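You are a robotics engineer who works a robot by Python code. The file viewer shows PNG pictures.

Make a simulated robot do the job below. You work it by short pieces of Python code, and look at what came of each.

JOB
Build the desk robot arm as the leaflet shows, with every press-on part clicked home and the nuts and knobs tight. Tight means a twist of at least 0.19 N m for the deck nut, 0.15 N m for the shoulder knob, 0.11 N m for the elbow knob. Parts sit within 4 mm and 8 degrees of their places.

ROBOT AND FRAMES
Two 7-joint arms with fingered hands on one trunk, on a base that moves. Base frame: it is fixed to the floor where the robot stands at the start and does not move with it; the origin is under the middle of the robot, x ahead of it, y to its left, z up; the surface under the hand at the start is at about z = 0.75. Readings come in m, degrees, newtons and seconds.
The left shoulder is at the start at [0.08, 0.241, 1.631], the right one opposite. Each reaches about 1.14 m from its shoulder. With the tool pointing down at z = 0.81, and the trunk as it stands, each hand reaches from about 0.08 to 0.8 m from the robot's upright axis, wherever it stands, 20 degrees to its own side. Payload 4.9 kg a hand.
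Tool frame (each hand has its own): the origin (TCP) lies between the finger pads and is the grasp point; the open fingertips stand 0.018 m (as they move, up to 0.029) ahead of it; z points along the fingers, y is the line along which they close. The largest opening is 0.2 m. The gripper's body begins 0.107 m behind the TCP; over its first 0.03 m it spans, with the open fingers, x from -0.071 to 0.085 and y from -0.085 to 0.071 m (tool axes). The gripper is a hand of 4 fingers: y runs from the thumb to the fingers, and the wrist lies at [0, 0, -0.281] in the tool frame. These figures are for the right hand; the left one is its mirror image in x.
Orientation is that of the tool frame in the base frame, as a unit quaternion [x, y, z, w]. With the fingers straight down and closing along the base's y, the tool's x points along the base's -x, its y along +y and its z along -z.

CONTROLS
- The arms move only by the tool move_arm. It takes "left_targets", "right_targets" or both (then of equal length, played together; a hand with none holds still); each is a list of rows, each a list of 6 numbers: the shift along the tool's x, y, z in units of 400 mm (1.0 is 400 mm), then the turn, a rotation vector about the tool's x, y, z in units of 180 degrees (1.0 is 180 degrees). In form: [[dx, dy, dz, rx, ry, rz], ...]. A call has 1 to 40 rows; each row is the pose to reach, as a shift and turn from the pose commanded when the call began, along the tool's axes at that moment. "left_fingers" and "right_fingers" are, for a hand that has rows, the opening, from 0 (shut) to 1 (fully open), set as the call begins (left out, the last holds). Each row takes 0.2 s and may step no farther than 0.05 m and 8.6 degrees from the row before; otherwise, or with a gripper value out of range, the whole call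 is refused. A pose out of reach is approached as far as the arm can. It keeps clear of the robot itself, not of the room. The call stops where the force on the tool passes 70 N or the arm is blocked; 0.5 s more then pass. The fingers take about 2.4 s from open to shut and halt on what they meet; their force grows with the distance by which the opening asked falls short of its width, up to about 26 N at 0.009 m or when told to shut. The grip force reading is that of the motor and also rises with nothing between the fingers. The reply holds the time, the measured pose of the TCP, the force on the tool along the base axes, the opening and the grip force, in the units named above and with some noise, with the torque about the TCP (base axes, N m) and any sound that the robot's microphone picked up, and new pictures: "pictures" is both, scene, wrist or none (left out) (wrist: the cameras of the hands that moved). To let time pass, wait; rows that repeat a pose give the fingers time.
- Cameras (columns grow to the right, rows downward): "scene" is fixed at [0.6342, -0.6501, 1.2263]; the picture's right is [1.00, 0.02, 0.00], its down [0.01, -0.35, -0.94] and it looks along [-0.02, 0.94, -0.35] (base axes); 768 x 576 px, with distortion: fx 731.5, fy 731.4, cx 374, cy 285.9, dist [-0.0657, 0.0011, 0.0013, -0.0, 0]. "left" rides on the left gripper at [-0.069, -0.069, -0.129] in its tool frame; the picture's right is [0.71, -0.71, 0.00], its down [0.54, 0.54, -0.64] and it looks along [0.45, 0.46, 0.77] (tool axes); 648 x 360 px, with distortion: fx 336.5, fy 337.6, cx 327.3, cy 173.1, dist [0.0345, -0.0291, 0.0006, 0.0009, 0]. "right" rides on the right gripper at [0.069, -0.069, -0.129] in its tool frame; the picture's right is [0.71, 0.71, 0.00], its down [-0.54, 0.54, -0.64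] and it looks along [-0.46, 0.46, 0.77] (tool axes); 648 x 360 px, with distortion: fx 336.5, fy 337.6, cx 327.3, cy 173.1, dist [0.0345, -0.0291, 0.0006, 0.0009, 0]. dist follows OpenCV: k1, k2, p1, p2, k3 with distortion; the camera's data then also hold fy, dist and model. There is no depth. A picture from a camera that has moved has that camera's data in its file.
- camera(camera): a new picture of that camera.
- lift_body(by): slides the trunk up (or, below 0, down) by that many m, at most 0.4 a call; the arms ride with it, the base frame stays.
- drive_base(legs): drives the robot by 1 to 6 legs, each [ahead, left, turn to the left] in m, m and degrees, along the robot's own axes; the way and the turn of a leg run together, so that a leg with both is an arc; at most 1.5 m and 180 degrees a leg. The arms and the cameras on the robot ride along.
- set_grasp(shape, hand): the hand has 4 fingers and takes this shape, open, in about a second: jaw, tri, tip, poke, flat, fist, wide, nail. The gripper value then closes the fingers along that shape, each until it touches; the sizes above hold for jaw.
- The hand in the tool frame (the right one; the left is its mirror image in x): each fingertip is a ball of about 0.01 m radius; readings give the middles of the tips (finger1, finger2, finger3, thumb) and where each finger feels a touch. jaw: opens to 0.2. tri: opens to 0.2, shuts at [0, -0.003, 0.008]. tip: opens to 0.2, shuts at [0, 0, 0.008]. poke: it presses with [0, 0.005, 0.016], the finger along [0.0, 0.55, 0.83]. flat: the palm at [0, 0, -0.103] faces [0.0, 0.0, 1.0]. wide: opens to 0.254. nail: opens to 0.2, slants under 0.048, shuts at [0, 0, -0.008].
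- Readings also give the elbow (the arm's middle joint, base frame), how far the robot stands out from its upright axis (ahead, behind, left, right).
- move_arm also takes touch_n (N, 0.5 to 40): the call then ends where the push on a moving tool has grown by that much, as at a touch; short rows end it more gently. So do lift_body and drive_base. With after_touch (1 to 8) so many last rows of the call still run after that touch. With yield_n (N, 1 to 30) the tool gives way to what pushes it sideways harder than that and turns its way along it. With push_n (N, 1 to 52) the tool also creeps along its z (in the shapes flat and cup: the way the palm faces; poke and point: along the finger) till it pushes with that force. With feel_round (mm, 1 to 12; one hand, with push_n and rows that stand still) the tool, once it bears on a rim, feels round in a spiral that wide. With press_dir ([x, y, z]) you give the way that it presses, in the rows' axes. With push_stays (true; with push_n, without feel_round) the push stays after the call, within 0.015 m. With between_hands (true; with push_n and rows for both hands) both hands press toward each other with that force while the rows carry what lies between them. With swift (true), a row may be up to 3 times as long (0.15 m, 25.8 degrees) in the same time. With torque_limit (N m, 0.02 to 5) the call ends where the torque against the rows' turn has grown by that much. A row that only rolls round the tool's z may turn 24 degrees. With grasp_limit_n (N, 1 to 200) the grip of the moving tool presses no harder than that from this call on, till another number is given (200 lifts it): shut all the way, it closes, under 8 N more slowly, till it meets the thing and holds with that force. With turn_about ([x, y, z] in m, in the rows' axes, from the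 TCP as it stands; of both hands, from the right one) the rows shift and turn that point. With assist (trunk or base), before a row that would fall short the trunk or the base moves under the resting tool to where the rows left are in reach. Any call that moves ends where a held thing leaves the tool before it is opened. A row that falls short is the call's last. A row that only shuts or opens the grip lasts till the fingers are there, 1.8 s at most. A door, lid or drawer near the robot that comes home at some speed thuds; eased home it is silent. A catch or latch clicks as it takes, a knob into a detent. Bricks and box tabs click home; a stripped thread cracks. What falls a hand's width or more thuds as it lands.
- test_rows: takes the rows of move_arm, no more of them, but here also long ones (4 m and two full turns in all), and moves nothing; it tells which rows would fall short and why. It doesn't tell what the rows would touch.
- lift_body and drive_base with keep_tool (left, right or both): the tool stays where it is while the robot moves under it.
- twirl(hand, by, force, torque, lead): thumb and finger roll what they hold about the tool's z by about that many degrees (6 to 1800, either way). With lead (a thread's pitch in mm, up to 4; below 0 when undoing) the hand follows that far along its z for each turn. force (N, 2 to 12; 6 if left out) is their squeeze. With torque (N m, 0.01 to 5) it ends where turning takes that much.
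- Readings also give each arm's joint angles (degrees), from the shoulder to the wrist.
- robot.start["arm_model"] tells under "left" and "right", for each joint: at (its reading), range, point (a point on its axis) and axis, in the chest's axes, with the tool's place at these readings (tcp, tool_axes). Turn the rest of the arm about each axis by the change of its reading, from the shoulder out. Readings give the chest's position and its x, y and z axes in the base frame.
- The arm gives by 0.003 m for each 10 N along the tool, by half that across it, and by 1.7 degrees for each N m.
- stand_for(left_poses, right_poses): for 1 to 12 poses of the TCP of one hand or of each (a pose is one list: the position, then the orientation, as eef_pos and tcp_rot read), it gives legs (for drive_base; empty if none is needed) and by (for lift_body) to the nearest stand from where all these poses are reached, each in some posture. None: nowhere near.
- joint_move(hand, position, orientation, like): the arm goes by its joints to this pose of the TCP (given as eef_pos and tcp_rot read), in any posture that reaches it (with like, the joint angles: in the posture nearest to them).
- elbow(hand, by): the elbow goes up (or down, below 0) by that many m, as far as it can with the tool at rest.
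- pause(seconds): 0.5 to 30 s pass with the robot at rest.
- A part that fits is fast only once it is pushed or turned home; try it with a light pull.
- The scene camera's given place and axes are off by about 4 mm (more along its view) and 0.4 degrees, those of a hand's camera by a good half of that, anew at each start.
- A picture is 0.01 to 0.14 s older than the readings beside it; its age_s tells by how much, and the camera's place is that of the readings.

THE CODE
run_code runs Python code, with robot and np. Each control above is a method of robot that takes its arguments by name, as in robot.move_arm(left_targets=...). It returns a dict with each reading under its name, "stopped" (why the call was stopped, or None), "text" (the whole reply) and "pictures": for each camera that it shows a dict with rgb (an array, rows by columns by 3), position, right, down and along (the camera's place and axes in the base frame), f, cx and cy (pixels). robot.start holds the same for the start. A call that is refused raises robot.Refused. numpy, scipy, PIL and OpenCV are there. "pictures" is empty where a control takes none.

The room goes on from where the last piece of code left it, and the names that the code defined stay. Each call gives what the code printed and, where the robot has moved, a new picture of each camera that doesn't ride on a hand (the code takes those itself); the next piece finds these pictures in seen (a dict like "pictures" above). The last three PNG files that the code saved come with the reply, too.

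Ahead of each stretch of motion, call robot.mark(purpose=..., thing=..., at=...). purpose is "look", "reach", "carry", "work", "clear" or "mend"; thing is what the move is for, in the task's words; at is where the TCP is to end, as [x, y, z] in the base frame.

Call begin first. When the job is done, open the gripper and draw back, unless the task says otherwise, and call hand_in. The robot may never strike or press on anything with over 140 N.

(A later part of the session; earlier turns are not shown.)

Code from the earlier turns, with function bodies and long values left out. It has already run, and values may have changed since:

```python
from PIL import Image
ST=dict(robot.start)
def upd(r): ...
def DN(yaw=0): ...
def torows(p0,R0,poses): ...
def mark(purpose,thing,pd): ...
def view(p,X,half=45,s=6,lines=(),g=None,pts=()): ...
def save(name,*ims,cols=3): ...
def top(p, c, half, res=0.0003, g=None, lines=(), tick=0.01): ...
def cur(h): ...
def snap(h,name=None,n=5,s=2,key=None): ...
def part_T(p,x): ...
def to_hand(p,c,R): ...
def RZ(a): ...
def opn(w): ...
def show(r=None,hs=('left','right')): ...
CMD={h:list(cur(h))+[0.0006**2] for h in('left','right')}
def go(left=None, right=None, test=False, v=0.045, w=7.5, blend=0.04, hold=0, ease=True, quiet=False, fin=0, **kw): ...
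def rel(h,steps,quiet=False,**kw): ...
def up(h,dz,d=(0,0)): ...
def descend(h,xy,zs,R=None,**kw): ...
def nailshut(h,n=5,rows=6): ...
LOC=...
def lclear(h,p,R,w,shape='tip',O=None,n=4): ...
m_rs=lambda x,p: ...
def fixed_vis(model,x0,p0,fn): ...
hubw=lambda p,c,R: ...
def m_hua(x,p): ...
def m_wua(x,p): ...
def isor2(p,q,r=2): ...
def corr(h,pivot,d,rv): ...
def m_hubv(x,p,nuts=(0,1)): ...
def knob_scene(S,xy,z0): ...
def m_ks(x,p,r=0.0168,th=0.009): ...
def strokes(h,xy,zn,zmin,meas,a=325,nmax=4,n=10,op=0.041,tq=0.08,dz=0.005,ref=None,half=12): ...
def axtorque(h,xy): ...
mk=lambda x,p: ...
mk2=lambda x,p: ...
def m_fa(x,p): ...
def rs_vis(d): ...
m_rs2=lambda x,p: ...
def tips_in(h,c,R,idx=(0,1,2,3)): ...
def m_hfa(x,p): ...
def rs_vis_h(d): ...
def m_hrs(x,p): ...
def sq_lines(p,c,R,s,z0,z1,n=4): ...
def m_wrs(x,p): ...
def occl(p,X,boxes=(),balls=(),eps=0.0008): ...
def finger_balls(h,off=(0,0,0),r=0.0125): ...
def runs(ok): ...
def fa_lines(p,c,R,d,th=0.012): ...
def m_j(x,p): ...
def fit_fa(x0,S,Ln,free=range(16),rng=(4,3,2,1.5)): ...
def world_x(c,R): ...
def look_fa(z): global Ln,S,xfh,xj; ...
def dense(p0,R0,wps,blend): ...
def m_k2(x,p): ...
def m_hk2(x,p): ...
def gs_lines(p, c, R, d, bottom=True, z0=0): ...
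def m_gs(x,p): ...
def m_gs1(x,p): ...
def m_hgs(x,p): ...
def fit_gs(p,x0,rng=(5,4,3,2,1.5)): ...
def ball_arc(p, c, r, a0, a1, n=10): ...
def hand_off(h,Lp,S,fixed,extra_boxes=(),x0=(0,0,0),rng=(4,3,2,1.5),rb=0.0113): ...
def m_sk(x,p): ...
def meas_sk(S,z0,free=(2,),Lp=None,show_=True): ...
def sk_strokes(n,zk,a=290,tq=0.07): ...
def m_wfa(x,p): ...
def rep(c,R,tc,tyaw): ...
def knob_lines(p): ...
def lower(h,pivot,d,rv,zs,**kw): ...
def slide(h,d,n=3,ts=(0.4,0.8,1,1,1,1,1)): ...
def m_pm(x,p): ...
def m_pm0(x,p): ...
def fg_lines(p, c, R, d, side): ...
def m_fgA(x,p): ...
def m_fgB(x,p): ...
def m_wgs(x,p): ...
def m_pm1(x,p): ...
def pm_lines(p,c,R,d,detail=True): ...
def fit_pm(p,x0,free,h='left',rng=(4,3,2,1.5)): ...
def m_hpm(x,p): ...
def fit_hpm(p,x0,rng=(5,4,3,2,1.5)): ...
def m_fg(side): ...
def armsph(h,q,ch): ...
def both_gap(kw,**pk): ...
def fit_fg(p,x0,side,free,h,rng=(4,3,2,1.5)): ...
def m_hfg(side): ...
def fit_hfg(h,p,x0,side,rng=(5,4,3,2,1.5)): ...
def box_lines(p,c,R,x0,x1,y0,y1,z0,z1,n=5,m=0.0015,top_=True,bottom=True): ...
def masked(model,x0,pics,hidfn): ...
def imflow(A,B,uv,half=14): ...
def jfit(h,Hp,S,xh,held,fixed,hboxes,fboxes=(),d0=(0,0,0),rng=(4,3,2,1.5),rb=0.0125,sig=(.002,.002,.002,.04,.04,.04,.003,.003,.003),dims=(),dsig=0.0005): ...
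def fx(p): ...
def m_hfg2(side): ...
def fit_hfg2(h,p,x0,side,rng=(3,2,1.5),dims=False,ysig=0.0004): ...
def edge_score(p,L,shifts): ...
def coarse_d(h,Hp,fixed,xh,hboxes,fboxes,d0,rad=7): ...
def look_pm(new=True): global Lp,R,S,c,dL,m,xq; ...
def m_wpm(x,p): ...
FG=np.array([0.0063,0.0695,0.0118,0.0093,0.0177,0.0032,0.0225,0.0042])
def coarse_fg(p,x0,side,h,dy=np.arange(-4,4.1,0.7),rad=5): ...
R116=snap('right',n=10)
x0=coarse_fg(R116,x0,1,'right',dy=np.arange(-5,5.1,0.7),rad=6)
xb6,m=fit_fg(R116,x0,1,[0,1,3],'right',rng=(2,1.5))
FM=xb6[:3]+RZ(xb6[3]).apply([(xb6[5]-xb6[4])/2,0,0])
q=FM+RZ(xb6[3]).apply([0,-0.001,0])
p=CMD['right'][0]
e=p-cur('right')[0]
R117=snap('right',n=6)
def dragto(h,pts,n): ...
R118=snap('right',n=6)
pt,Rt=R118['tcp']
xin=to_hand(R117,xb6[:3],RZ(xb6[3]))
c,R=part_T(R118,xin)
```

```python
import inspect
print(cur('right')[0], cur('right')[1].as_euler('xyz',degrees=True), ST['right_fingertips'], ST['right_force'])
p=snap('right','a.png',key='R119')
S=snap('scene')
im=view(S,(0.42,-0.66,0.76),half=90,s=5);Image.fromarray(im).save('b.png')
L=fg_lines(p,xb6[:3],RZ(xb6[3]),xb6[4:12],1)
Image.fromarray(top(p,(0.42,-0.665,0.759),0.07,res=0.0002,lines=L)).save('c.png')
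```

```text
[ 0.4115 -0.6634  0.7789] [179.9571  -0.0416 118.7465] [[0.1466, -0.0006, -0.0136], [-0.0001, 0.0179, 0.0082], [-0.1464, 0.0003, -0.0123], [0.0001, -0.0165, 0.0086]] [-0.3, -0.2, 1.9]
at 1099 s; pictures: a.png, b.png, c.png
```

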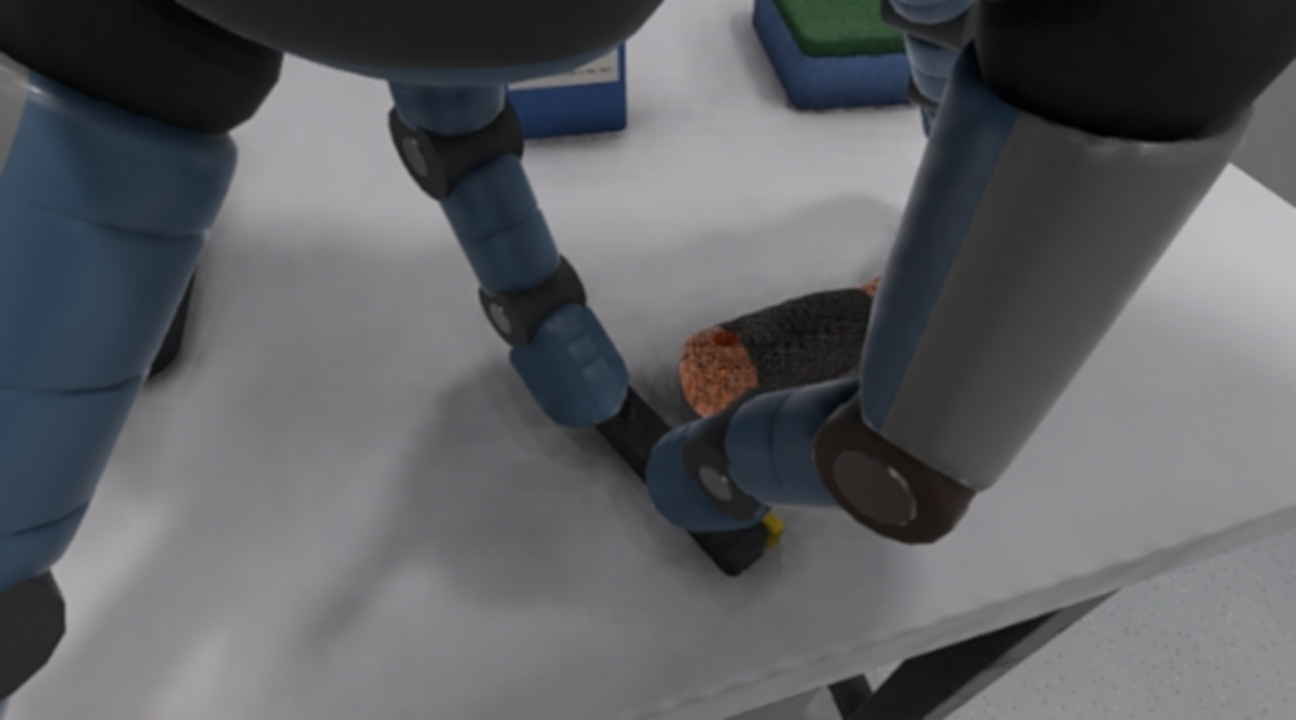

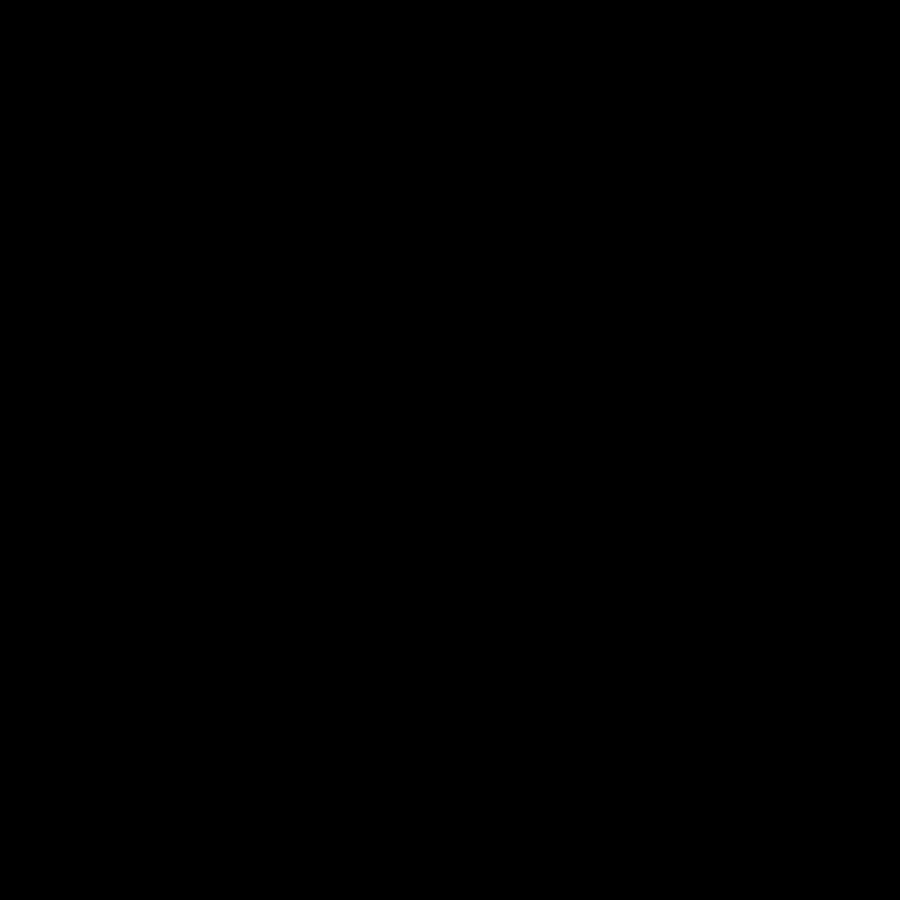

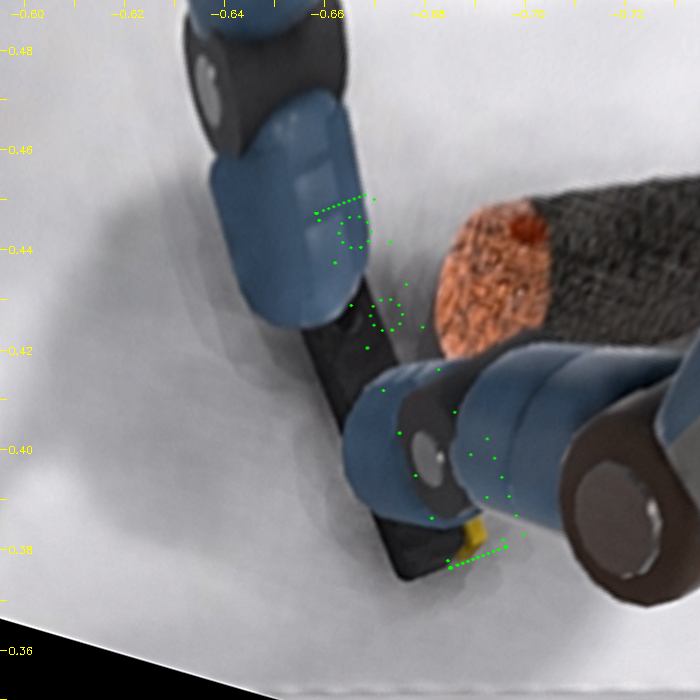

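```python
x0=xb6.copy();x0[:2]+=[-0.0025,0.009];x0[3]=-157
x1=coarse_fg(p,x0,1,'right');print(x1[:4])
xb7,m=fit_fg(p,x1,1,[0,1,3],'right');print(xb7[:4])
Rb=RZ(xb7[3]);print('centre',xb7[:3]+Rb.apply([0.0316,0,0]))
print(tips_in('right',xb7[:3],Rb))
L=fg_lines(p,xb7[:3],Rb,xb7[4:12],1)
Image.fromarray(top(p,(0.42,-0.665,0.759),0.07,res=0.0002,lines=L)).save('c.png')
Image.fromarray(view(p,(0.412,-0.665,0.759),half=70,s=6,lines=L)).save('b.png')
print(LOC.keys())
for k in LOC: print(k,np.round(LOC[k][0],3),np.round(LOC[k][1],3),round(LOC[k][2],1))
```

```text
[   0.442    -0.6555    0.759  -153.3   ]
fit [   0.4413   -0.6537    0.759  -148.5928    0.0063    0.0695    0.0118    0.0093    0.0177    0.0032    0.0225    0.0042] n 16/23 med 0.48 px
[   0.4413   -0.6537    0.759  -148.5928]
centre [ 0.4144 -0.6701  0.759 ]
[[  24.3 -153.7   33.6]
 [  12.6   -6.4   11.7]
 [  37.   139.    32.1]
 [  47.    -8.2   11.3]]
dict_keys(['blue', 'stack', 'reader', 'read', 'power', 'charger', 'slot', 'plate', 'deck', 'desk', 'n0', 'n1', 'n2', 'palm', 'post', 'fore', 'upper', 'ek', 'sk', 'sd', 'sd2'])
blue [ 0.591 -0.681  0.787] [0.012 0.026 0.037] -4.5
stack [ 0.615 -0.825  0.765] [0.048 0.036 0.015] -7
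reader [ 0.736 -0.464  0.764] [0.049 0.087 0.014] -7.5
read [ 0.705 -0.516  0.778] [0.011 0.014 0.005] -7.5
power [ 0.712 -0.478  0.778] [0.012 0.008 0.008] -7.5
charger [ 0.8   -0.68   0.764] [0.058 0.103 0.014] 0
slot [ 0.83 -0.66  0.78] [0.025 0.08  0.021] 0
plate [ 0.551 -0.441  0.757] [0.067 0.105 0.006] 0
deck [ 0.551 -0.396  0.8  ] [0.056 0.062 0.014] 0
desk [ 0.7 -0.5  0.7] [0.5  0.5  0.05] 0
n0 [ 0.551 -0.35   0.82 ] [0.012 0.012 0.007] 0
n1 [ 0.59  -0.432  0.82 ] [0.012 0.012 0.007] 0
n2 [ 0.512 -0.432  0.82 ] [0.012 0.012 0.007] 0
palm [ 0.487 -0.526  0.932] [0.027 0.039 0.004] 0
post [ 0.488 -0.531  0.946] [0.004 0.004 0.01 ] 0
fore [ 0.52  -0.498  0.904] [0.051 0.017 0.006] 0
upper [ 0.552 -0.447  0.864] [0.02  0.071 0.008] 0
ek [ 0.552 -0.497  0.917] [0.013 0.013 0.008] 0
sk [ 0.551 -0.396  0.879] [0.017 0.017 0.007] 0
sd [ 0.434 -0.725  0.762] [0.012 0.045 0.012] 10
sd2 [ 0.451 -0.805  0.757] [0.003 0.04  0.005] 10
at 1099 s; pictures: c.png, b.png
```

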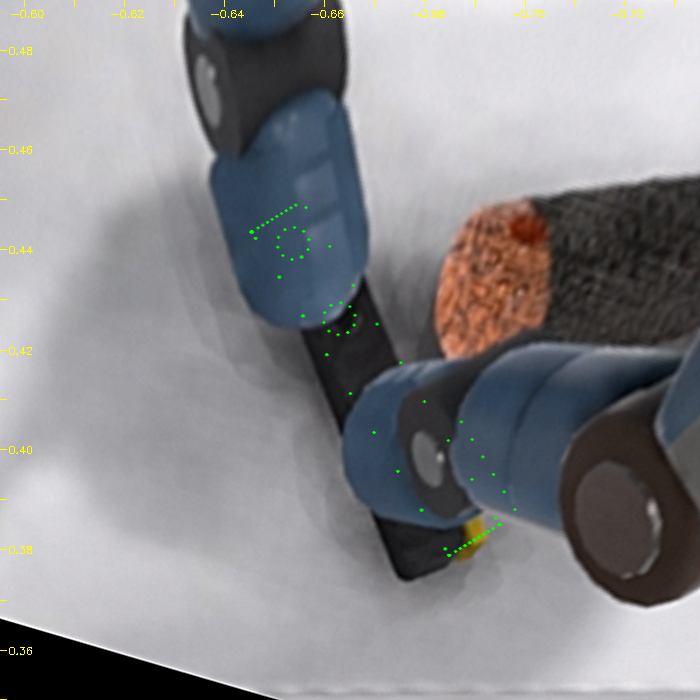

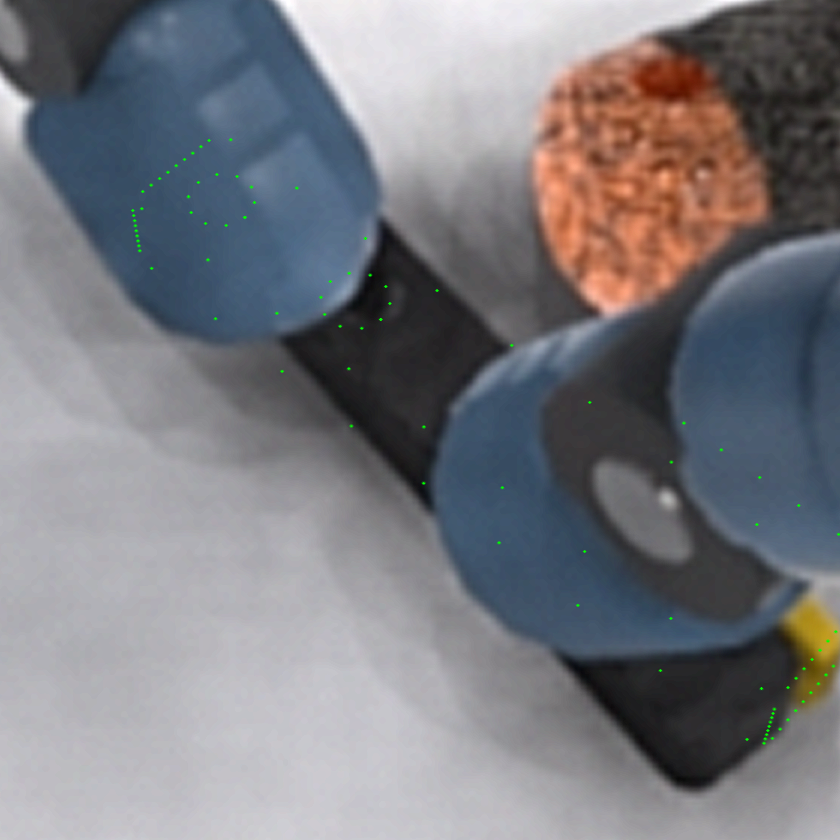

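```python
xb7=xb6.copy();xb7[:4]=[0.4445,-0.6575,0.759,-158.8]
cB=xb7[:3]+RZ(xb7[3]).apply([0.0316,0,0]);print(cB)
pT=np.array([cB[0],cB[1],0.825])
for w in(0.2,0.048): print(lclear('right',pT,DN(-105),w))
print(lclear('right',np.r_[cB[:2],0.771],DN(-105),0.048,n=6))
print(lclear('right',np.r_[0.402,-0.645,0.771],DN(-88),0.02,n=6))
wp=[up('right',0.012),(pT,DN(-105))]
go(right=wp,test=True)
```

```text
[ 0.415  -0.6689  0.759 ]
[('blue', 25), ('palm', 34), ('fore', 45), ('desk', 55)]
[('sd', 33), ('palm', 34), ('fore', 45), ('desk', 55)]
[('sd', -2), ('desk', 1), ('plate', 25), ('sd2', 61), ('deck', 69), ('palm', 71)]
[('desk', 1), ('sd', 18), ('sd2', 31), ('palm', 73), ('plate', 77), ('fore', 88)]
9 every row is in reach
at 1099 s; pictures: scene
```

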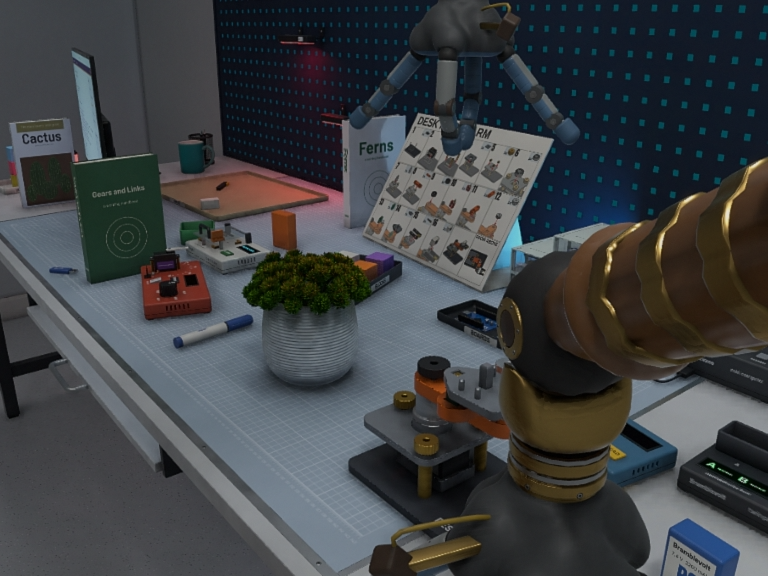

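```python
mark('mend','black finger',pT)
go(right=wp)
r=upd(robot.set_grasp(shape='nail',hand='right'));show(r,('right',));print(ST['right_fingertips'])
p=snap('right','a.png',key='R120')
x1=coarse_fg(p,xb7,1,'right');print(x1[:4])
xb8,m=fit_fg(p,x1,1,[0,1,3],'right')
L=fg_lines(p,xb8[:3],RZ(xb8[3]),xb8[4:12],1)
Image.fromarray(top(p,(0.42,-0.665,0.759),0.07,res=0.0002,lines=L)).save('c.png')
```

```text
R t1101.1 [ 0.415  -0.6693  0.8255] yaw -105.0 tilt 0.2 F [-0.3  0.5  0.4] M [-0.03 -0.04 -0.01] op 0.0157 g 0.1  sw 93 q7 71
   err [[0.0, -0.3, 0.5]]
R t1102.0 [ 0.4149 -0.6692  0.8255] yaw -104.9 tilt 0.2 F [-0.4 -0.  -0.3] M [-0.03  0.03 -0.01] op 0.1891 g 0.1  sw 93 q7 71
[[0.1466, -0.0006, -0.0136], [0.0005, 0.1085, 0.0087], [-0.1464, 0.0003, -0.0123], [0.0001, -0.1079, 0.0096]]
[   0.4423   -0.6594    0.759  -158.6   ]
fit [   0.4423   -0.6599    0.759  -158.8228    0.0063    0.0695    0.0118    0.0093    0.0177    0.0032    0.0225    0.0042] n 78/81 med 0.59 px
at 1102 s; pictures: scene, a.png, c.png
```

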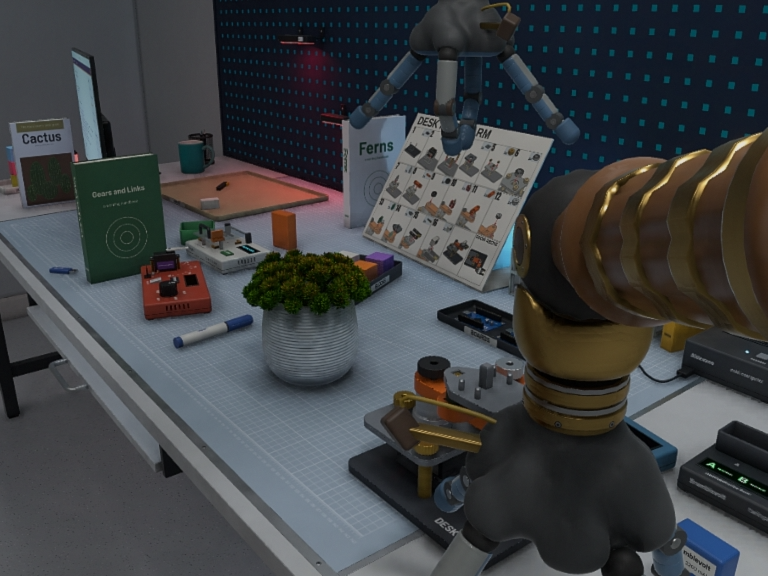

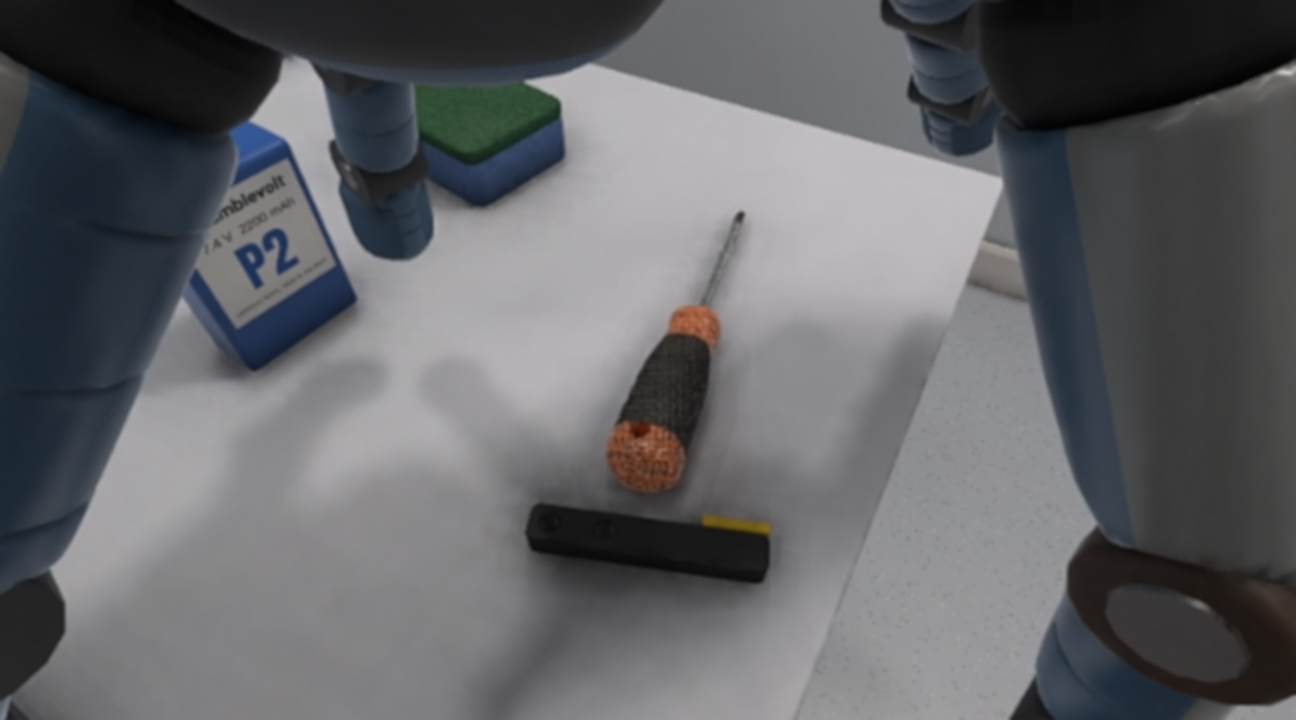

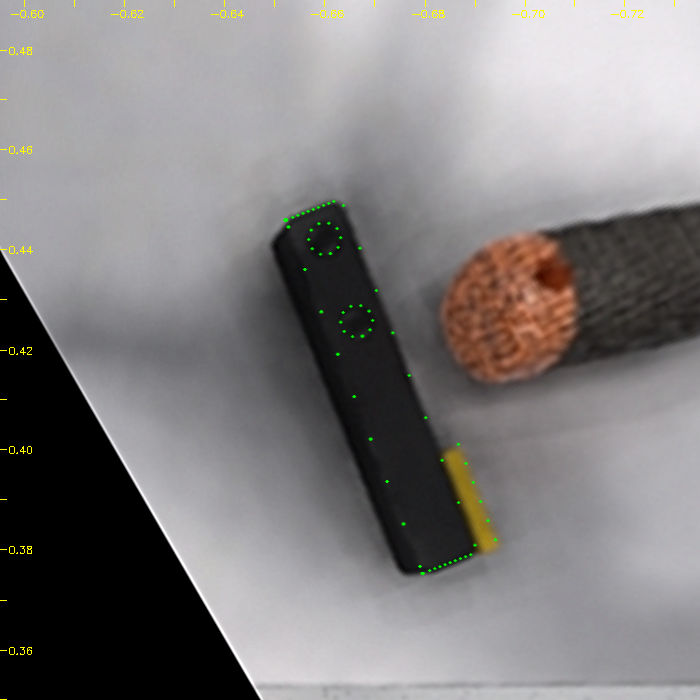

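```python
pT=np.array([0.4167,-0.6697,0.785]);mark('mend','black finger',pT-[0,0,0.02])
r=go(right=[(pT,DN(-105))],v=0.006,right_fingers=opn(0.048),hold=1)
print(ST['right_fingertips']);print(tips_in('right',xb8[:3],RZ(xb8[3])))
p=snap('right','a.png',key='R121')
xb9,m=fit_fg(p,xb8,1,[0,1,3],'right');print(tips_in('right',xb9[:3],RZ(xb9[3])))
L=fg_lines(p,xb9[:3],RZ(xb9[3]),xb9[4:12],1)
Image.fromarray(top(p,(0.42,-0.665,0.759),0.07,res=0.0002,lines=L)).save('c.png')
```

```text
R t1104.6 [ 0.4168 -0.6699  0.7845] yaw -105.0 tilt 0.3 F [ 1.2 -0.1  0. ] M [-0.01 -0.03  0.02] op 0.0565 g 0.0  sw 94 q7 70
   err [[0.1, -0.2, -0.5]]
[[0.1466, -0.0006, -0.0136], [-0.0001, 0.0337, -0.0066], [-0.1464, 0.0003, -0.0123], [-0.0002, -0.0402, 0.0024]]
[[ -58.6 -118.6   38.8]
 [   0.3   20.1   32.2]
 [ 113.6  118.4   38. ]
 [  60.   -23.5   22.9]]
fit [   0.4421   -0.6599    0.759  -158.8841    0.0063    0.0695    0.0118    0.0093    0.0177    0.0032    0.0225    0.0042] n 48/58 med 0.51 px
[[ -58.6 -118.6   38.8]
 [   0.1   20.2   32.2]
 [ 113.4  118.6   38. ]
 [  59.8  -23.3   22.9]]
at 1105 s; pictures: scene, a.png, c.png
```

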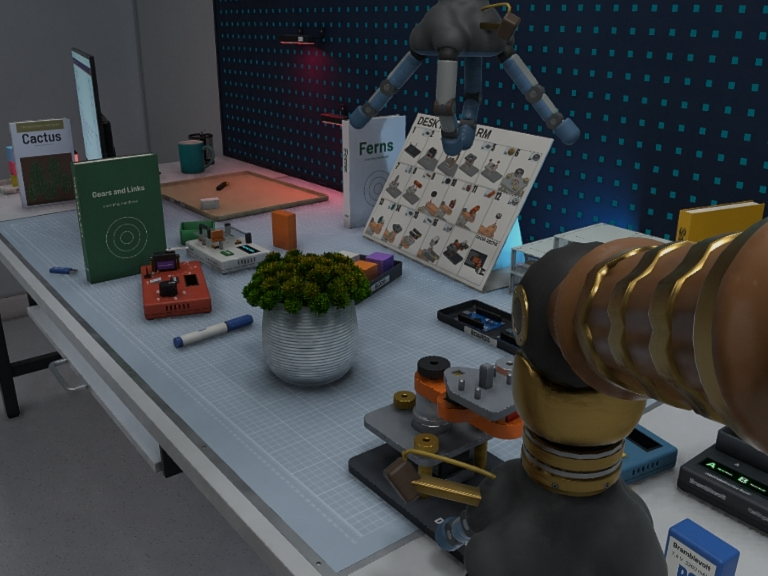

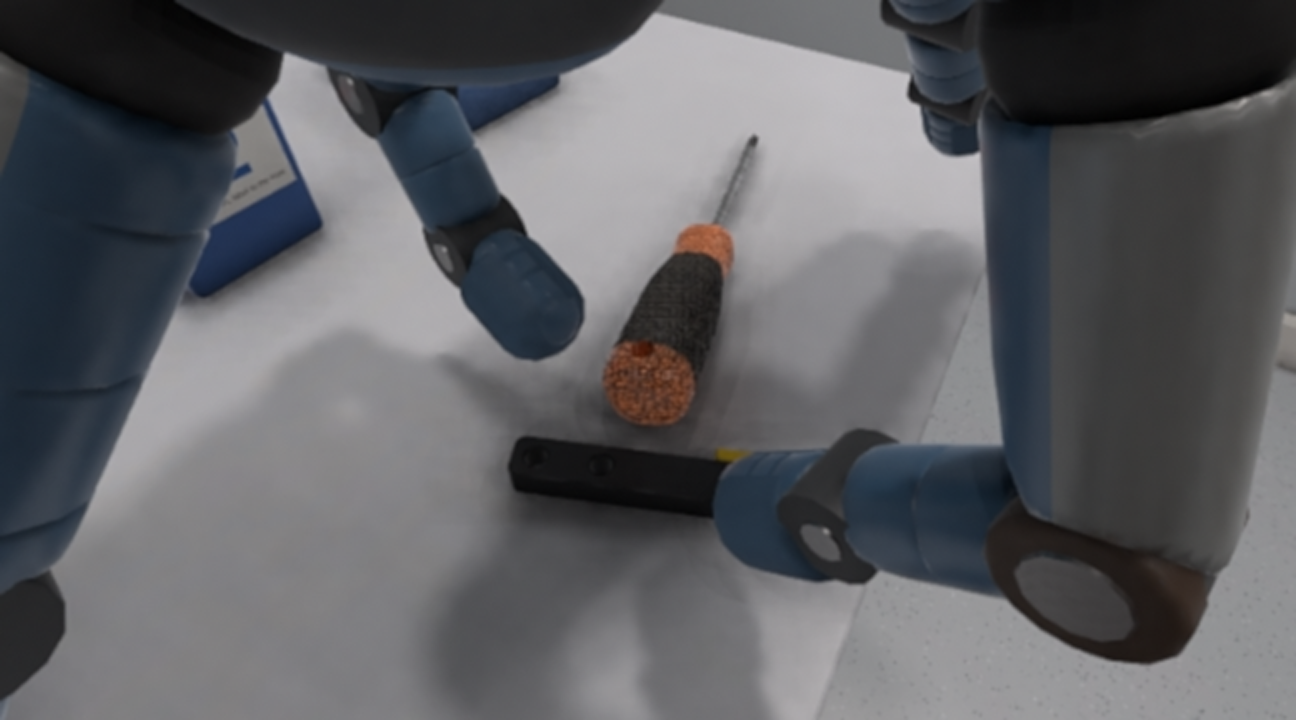

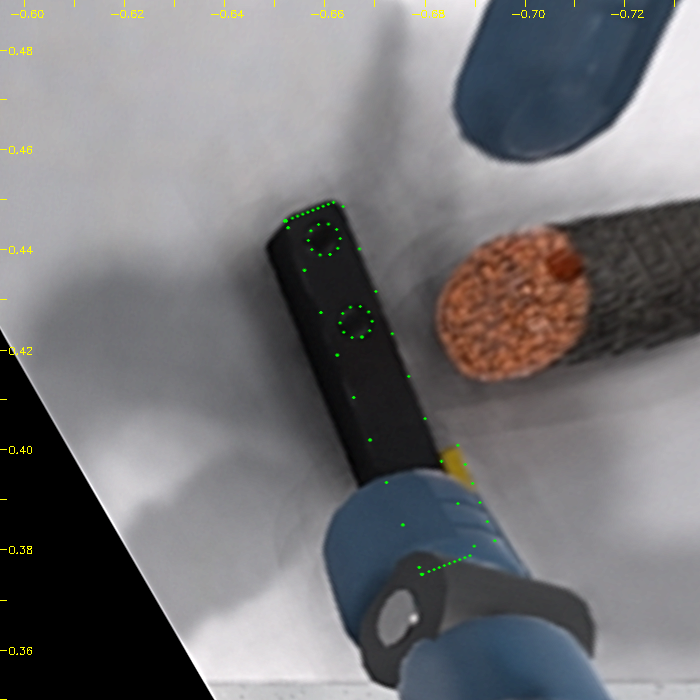

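```python
r=descend('right',(0.4167,-0.6697),[0.780,0.775,0.770,0.766,0.762,0.759,0.7565,0.755],touch_n=2.5)
print(ST['right_fingertips']);print(tips_in('right',xb9[:3],RZ(xb9[3])))
p=snap('right','a.png',key='R122')
```

```text
R t1106.8 [ 0.4168 -0.6694  0.7555] yaw -105.0 tilt 0.2 F [-0.2  0.5  0.2] M [-0.03  0.05 -0.01] op 0.0486 g 0.1  sw 93 q7 69
[[0.1462, 0.0002, -0.0144], [-0.0003, 0.0335, -0.0089], [-0.1437, 0.0003, -0.0125], [-0.0003, -0.0342, -0.0078]]
[[ -59.2 -118.3   10.7]
 [   0.1   19.7    5.5]
 [ 111.4  116.     9.3]
 [  54.8  -20.2    4.2]]
at 1107 s; pictures: scene, a.png
```

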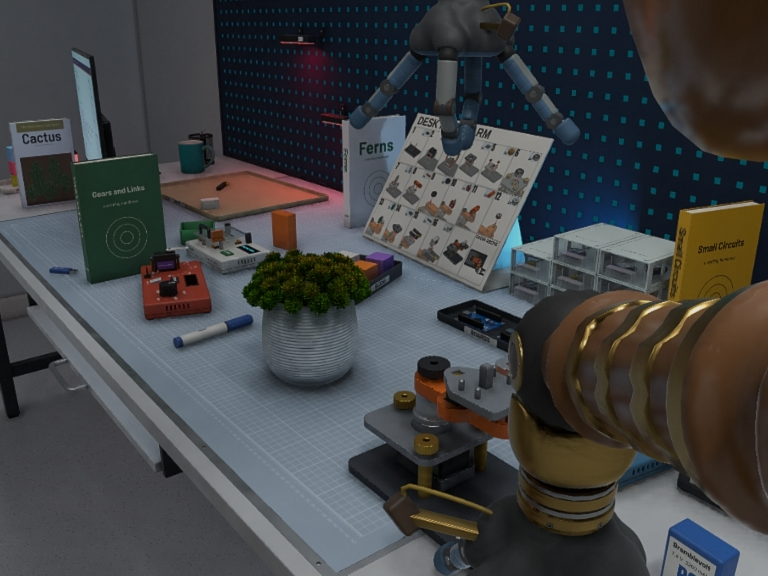

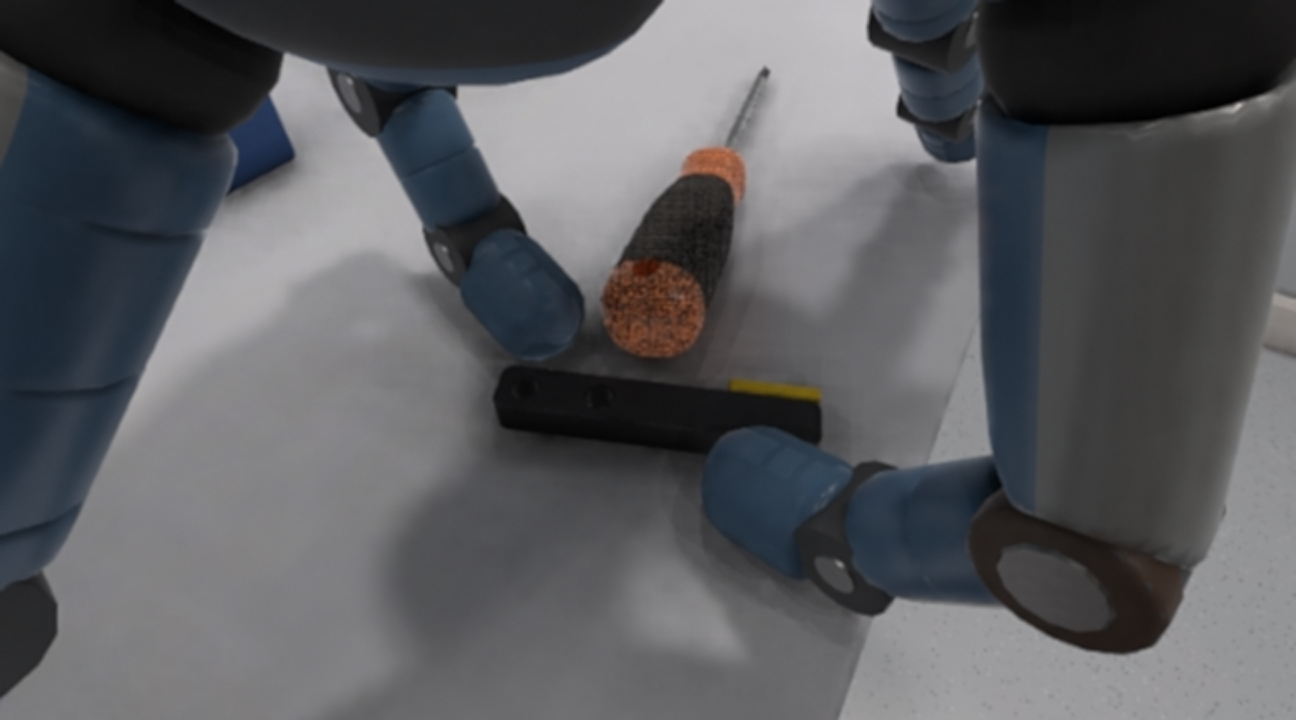

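```python
mark('mend','black finger',(0.404,-0.643,0.754))
r=go(right=[(np.array([0.4155,-0.657,0.7542]),DN(-98)),(np.array([0.409,-0.646,0.7542]),DN(-88))],v=0.005,w=3,blend=0.005)
print(ST['right_fingertips'])
p=snap('right','a.png',key='R123')
```

```text
R t1108.6 [ 0.408  -0.645   0.7554] yaw -88.0 tilt 0.4 F [ 0.2 -0.1  0. ] M [-0.01  0.03  0.04] op 0.0486 g 0.1  sw 98 q7 59
   err [[-1.0, 1.0, 1.2]]
[[0.1462, 0.0002, -0.0144], [-0.0003, 0.0335, -0.0089], [-0.1437, 0.0003, -0.0125], [-0.0003, -0.0342, -0.0078]]
at 1109 s; pictures: scene, a.png
```

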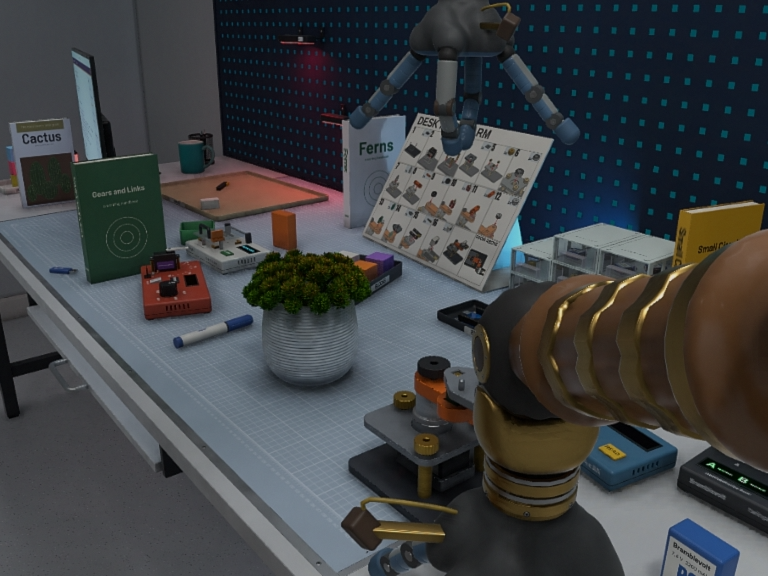

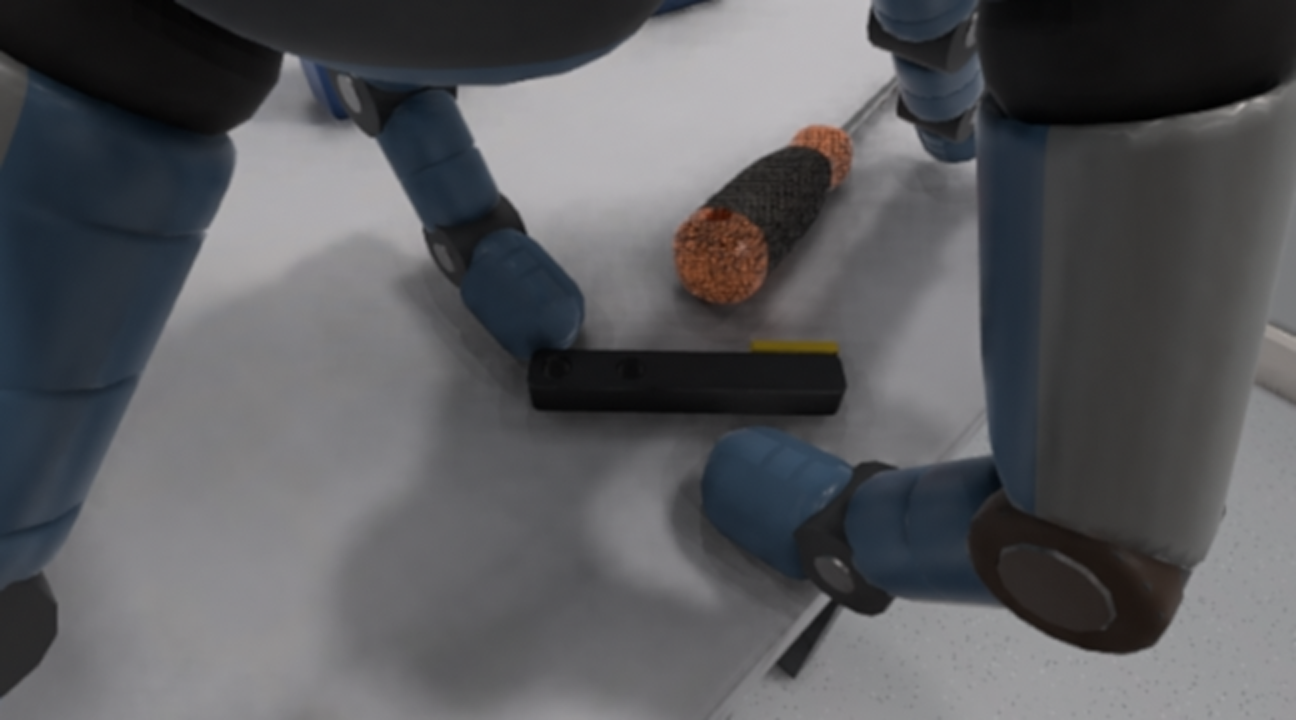

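```python
x0=xb9.copy();x0[:4]=[0.427,-0.637,0.759,-134]
x1=coarse_fg(p,x0,1,'right',dy=np.arange(-8,8.1,1),rad=14);print(x1[:4])
xb10,m=fit_fg(p,x1,1,[0,1,3],'right');print(tips_in('right',xb10[:3],RZ(xb10[3])),xb10[:3]+RZ(xb10[3]).apply([0.0316,0,0]))
L=fg_lines(p,xb10[:3],RZ(xb10[3]),xb10[4:12],1)
Image.fromarray(top(p,(0.41,-0.66,0.759),0.07,res=0.0002,lines=L)).save('c.png')
```

```text
[   0.4288   -0.6371    0.759  -133.    ]
fit [   0.4282   -0.6377    0.759  -133.2738    0.0063    0.0695    0.0118    0.0093    0.0177    0.0032    0.0225    0.0042] n 62/72 med 0.38 px
[[ -83.9 -113.5   10.7]
 [  -4.5   14.1    5.1]
 [ 120.    92.7    9.1]
 [  43.7  -33.5    4.4]] [ 0.4066 -0.6607  0.759 ]
at 1109 s; pictures: c.png
```

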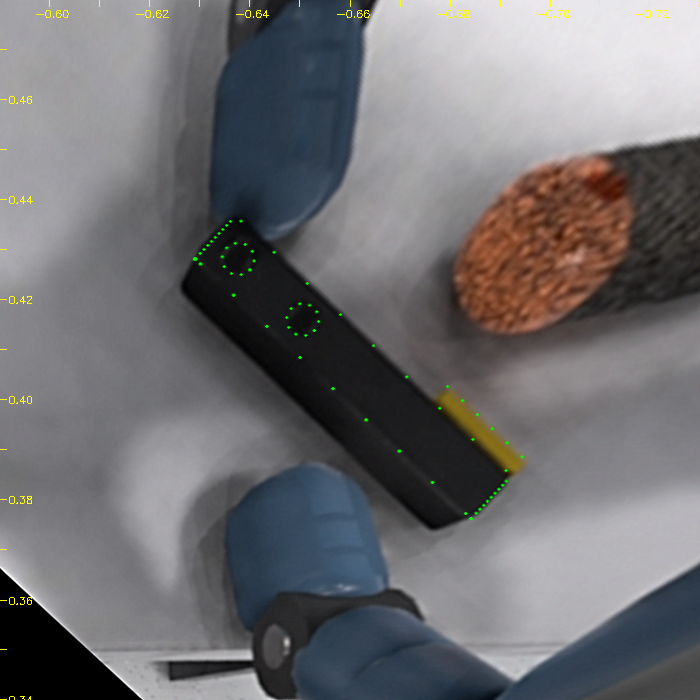

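```python
mark('mend','black finger',(0.399,-0.656,0.7535))
print(CMD['right'][0])
r=descend('right',(0.3995,-0.657),[0.7535]*6,right_fingers=opn(0.014),grasp_limit_n=4)
print(ST['right_fingertips'])
p=snap('right','a.png',key='R124')
```

```text
[ 0.4086 -0.6456  0.7547]
R t1110.2 [ 0.3983 -0.6578  0.7535] yaw -88.1 tilt 0.3 F [-0.1  0.   0.2] M [0.   0.   0.01] op 0.0134 g 1.6 touch - (2.6,6.2,-4.1) - (-2.7,-7.5,-6.1) sw 99 q7 59
[[0.1392, 0.0001, -0.0075], [0.0007, 0.0134, -0.0096], [-0.138, 0.0001, -0.0069], [0.0003, -0.0165, -0.0088]]
at 1110 s; pictures: scene, a.png
```

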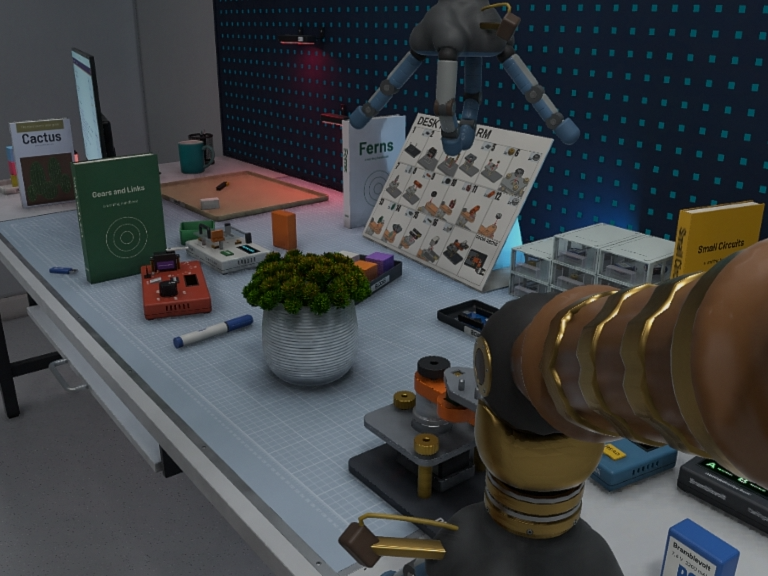

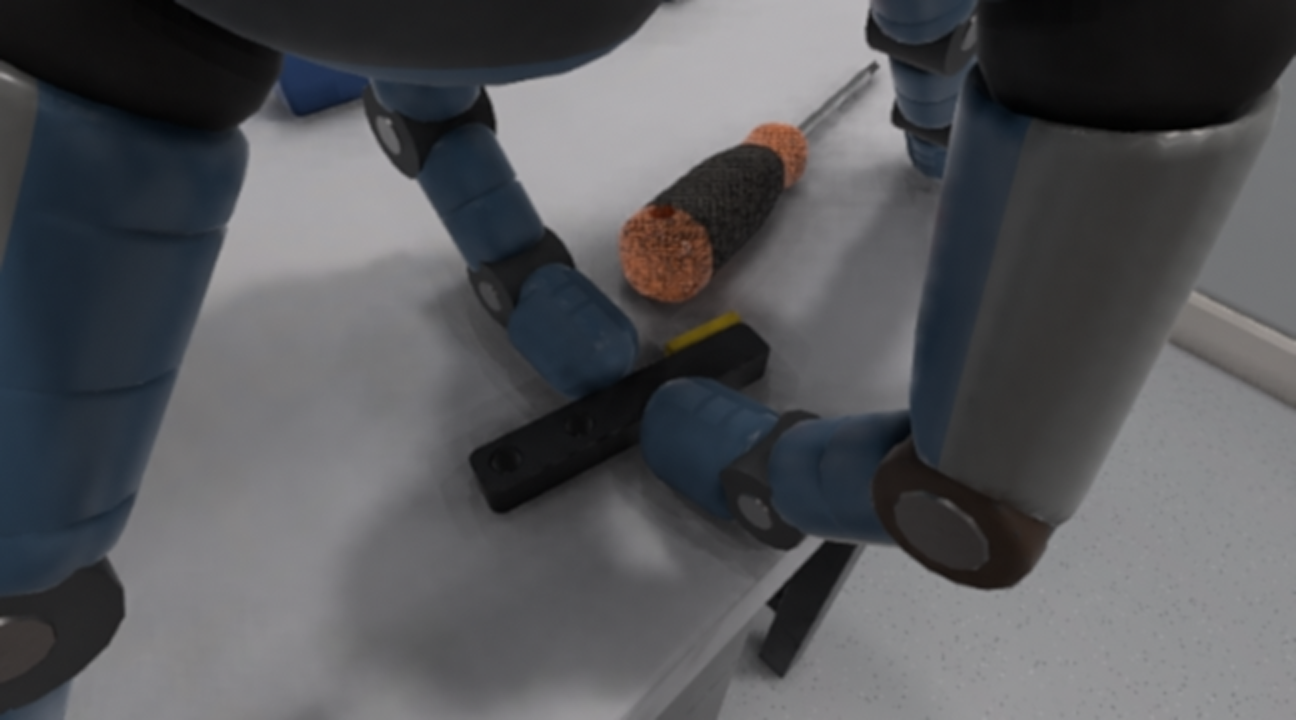

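```python
x0=xb9.copy();x0[:4]=[0.403,-0.626,0.759,-103]
x1=coarse_fg(p,x0,1,'right',dy=np.arange(-8,8.1,1),rad=14);print(x1[:4])
xb11,m=fit_fg(p,x1,1,[0,1,3],'right');print(tips_in('right',xb11[:3],RZ(xb11[3])),xb11[:3]+RZ(xb11[3]).apply([0.0316,0,0]))
L=fg_lines(p,xb11[:3],RZ(xb11[3]),xb11[4:12],1)
Image.fromarray(view(p,(0.399,-0.657,0.759),half=90,s=5,lines=L)).save('c.png')
```

```text
[   0.4049   -0.6247    0.759  -101.    ]
fit [   0.4047   -0.6249    0.759  -100.2813    0.0063    0.0695    0.0118    0.0093    0.0177    0.0032    0.0225    0.0042] n 74/82 med 0.54 px
[[-102.6  -29.7    1.8]
 [  30.    12.6    4. ]
 [ 168.3   28.9    1.5]
 [  36.7  -16.6    3.4]] [ 0.399 -0.656  0.759]
at 1110 s; pictures: c.png
```

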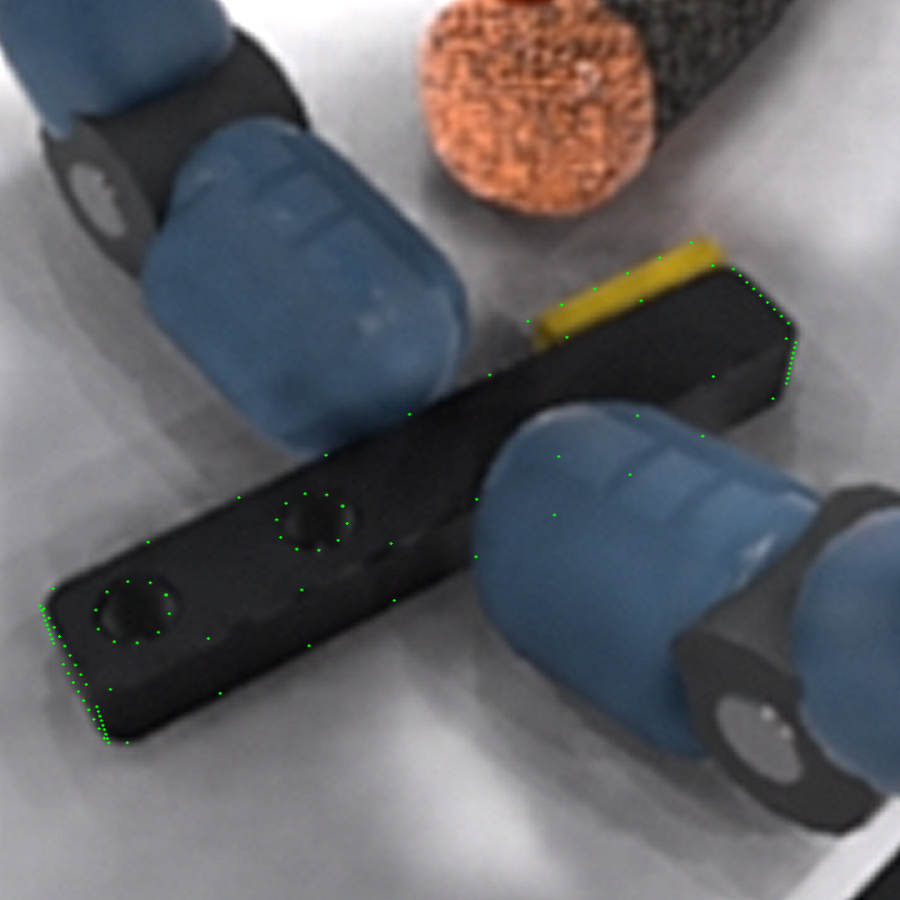

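```python
mark('reach','black finger',(0.3995,-0.6555,0.7515))
r=descend('right',(0.3995,-0.6555),[0.7535,0.753,0.7522,0.7514,0.7506,0.7498],R=DN(-92),right_fingers=opn(0.018),touch_n=2.5)
print(ST['right_fingertips'],ST['right_force'],CMD['right'][0])
```

```text
STOPPED: stopped in row 6 (right hand): the force on the tool changed by as much as was asked; the commanded pose now lies on the row's line, as far along as the tool got
R t1112.2 [ 0.3996 -0.6558  0.7506] yaw -92.1 tilt 0.4 F [0.8 0.9 1.7] M [-0.02 -0.04  0.02] op 0.0171 g 0.0 touch - (0.1,18.0,1.5) - (-0.4,-17.8,1.1) sw 97 q7 61
[[0.1411, -0.0006, -0.0088], [-0.0002, 0.0178, -0.0093], [-0.142, 0.0, -0.0099], [0.0004, -0.0184, -0.0083]] [0.1, 1.2, 1.7] [ 0.3995 -0.6555  0.7506]
at 1112 s; pictures: scene
```

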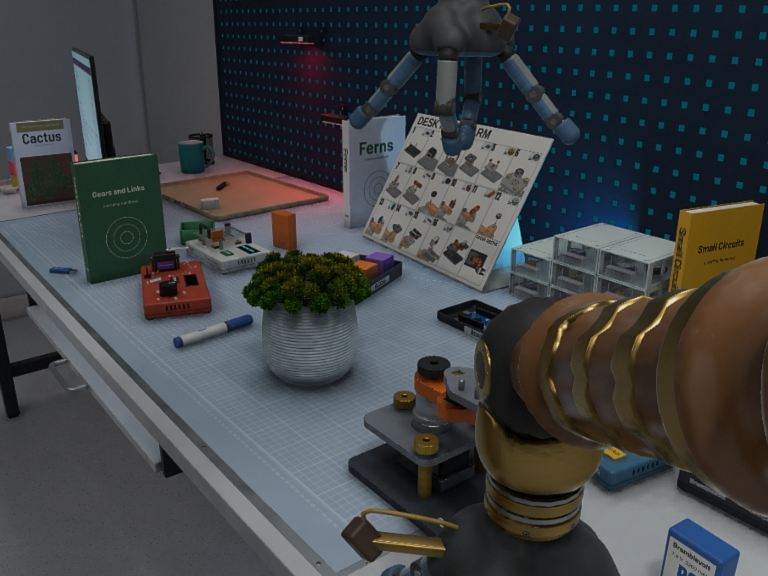

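```python
r=nailshut('right',6,rows=3)
p0=snap('right',key='R125')
r=rel('right',[(0,0,0.003),(0,0,0.009),(0,0,0.016),(0,0,0.02)])
print(ST['right_fingertips'],ST['right_force'])
p=snap('right','a.png',key='R126')
cg=cur('right')[0];xh0=to_hand(p0,p0['tcp'][0]*[1,1,0]+[0,0,0.759]-RZ(-92).apply([0.031,0,0]),RZ(-92))
x,m=fit_hfg2('right',p0,np.r_[xh0,FG],1,rng=(5,3,2,1.5))
x2,m=fit_hfg2('right',p,x,1,rng=(5,3,2,1.5))
c,R=part_T(p,x2);Image.fromarray(view(p,cg,half=90,s=5,lines=fg_lines(p,c,R,FG,1))).save('c.png')
```

```text
R t1113.8 [ 0.4006 -0.6569  0.7527] yaw -92.1 tilt 0.2 F [-0.  -1.3  6. ] M [-0.14  0.01  0.02] op 0.0092 g 5.3 touch (135.6,0.1,3.0) (1.6,6.6,-8.3) (-134.3,0.4,3.8) (-0.6,-7.1,-7.9) sw 97 q7 62
[[0.1355, 0.0006, -0.0046], [0.0005, 0.014, -0.008], [-0.1341, -0.0003, -0.0025], [0.0002, -0.0134, -0.0081]] [0.5, -0.8, 12.5]
R t1114.9 [ 0.402  -0.6553  0.7689] yaw -91.9 tilt 0.2 F [ 0.  -0.1 -0.1] M [-0.02  0.    0.02] op 0.0092 g 6.2 touch - (0.7,6.6,-7.3) - (-1.6,-7.6,-7.7) sw 97 q7 62
[[0.1291, -0.0001, -0.0002], [0.0005, 0.014, -0.008], [-0.1259, 0.0, 0.0022], [0.0002, -0.0134, -0.0081]] [0.1, -0.1, -0.1]
in hand [32.6 -0.2 -9.2] ypr [-3.5 -1.4  9.5] [ 6.3 69.5 11.8  9.3 17.7  3.2 22.5  4.2]
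in hand [31.9  3.5 -7.2] ypr [-4.4 -1.1  0.3] [ 6.3 69.5 11.8  9.3 17.7  3.2 22.5  4.2]
at 1115 s; pictures: scene, a.png, c.png
```

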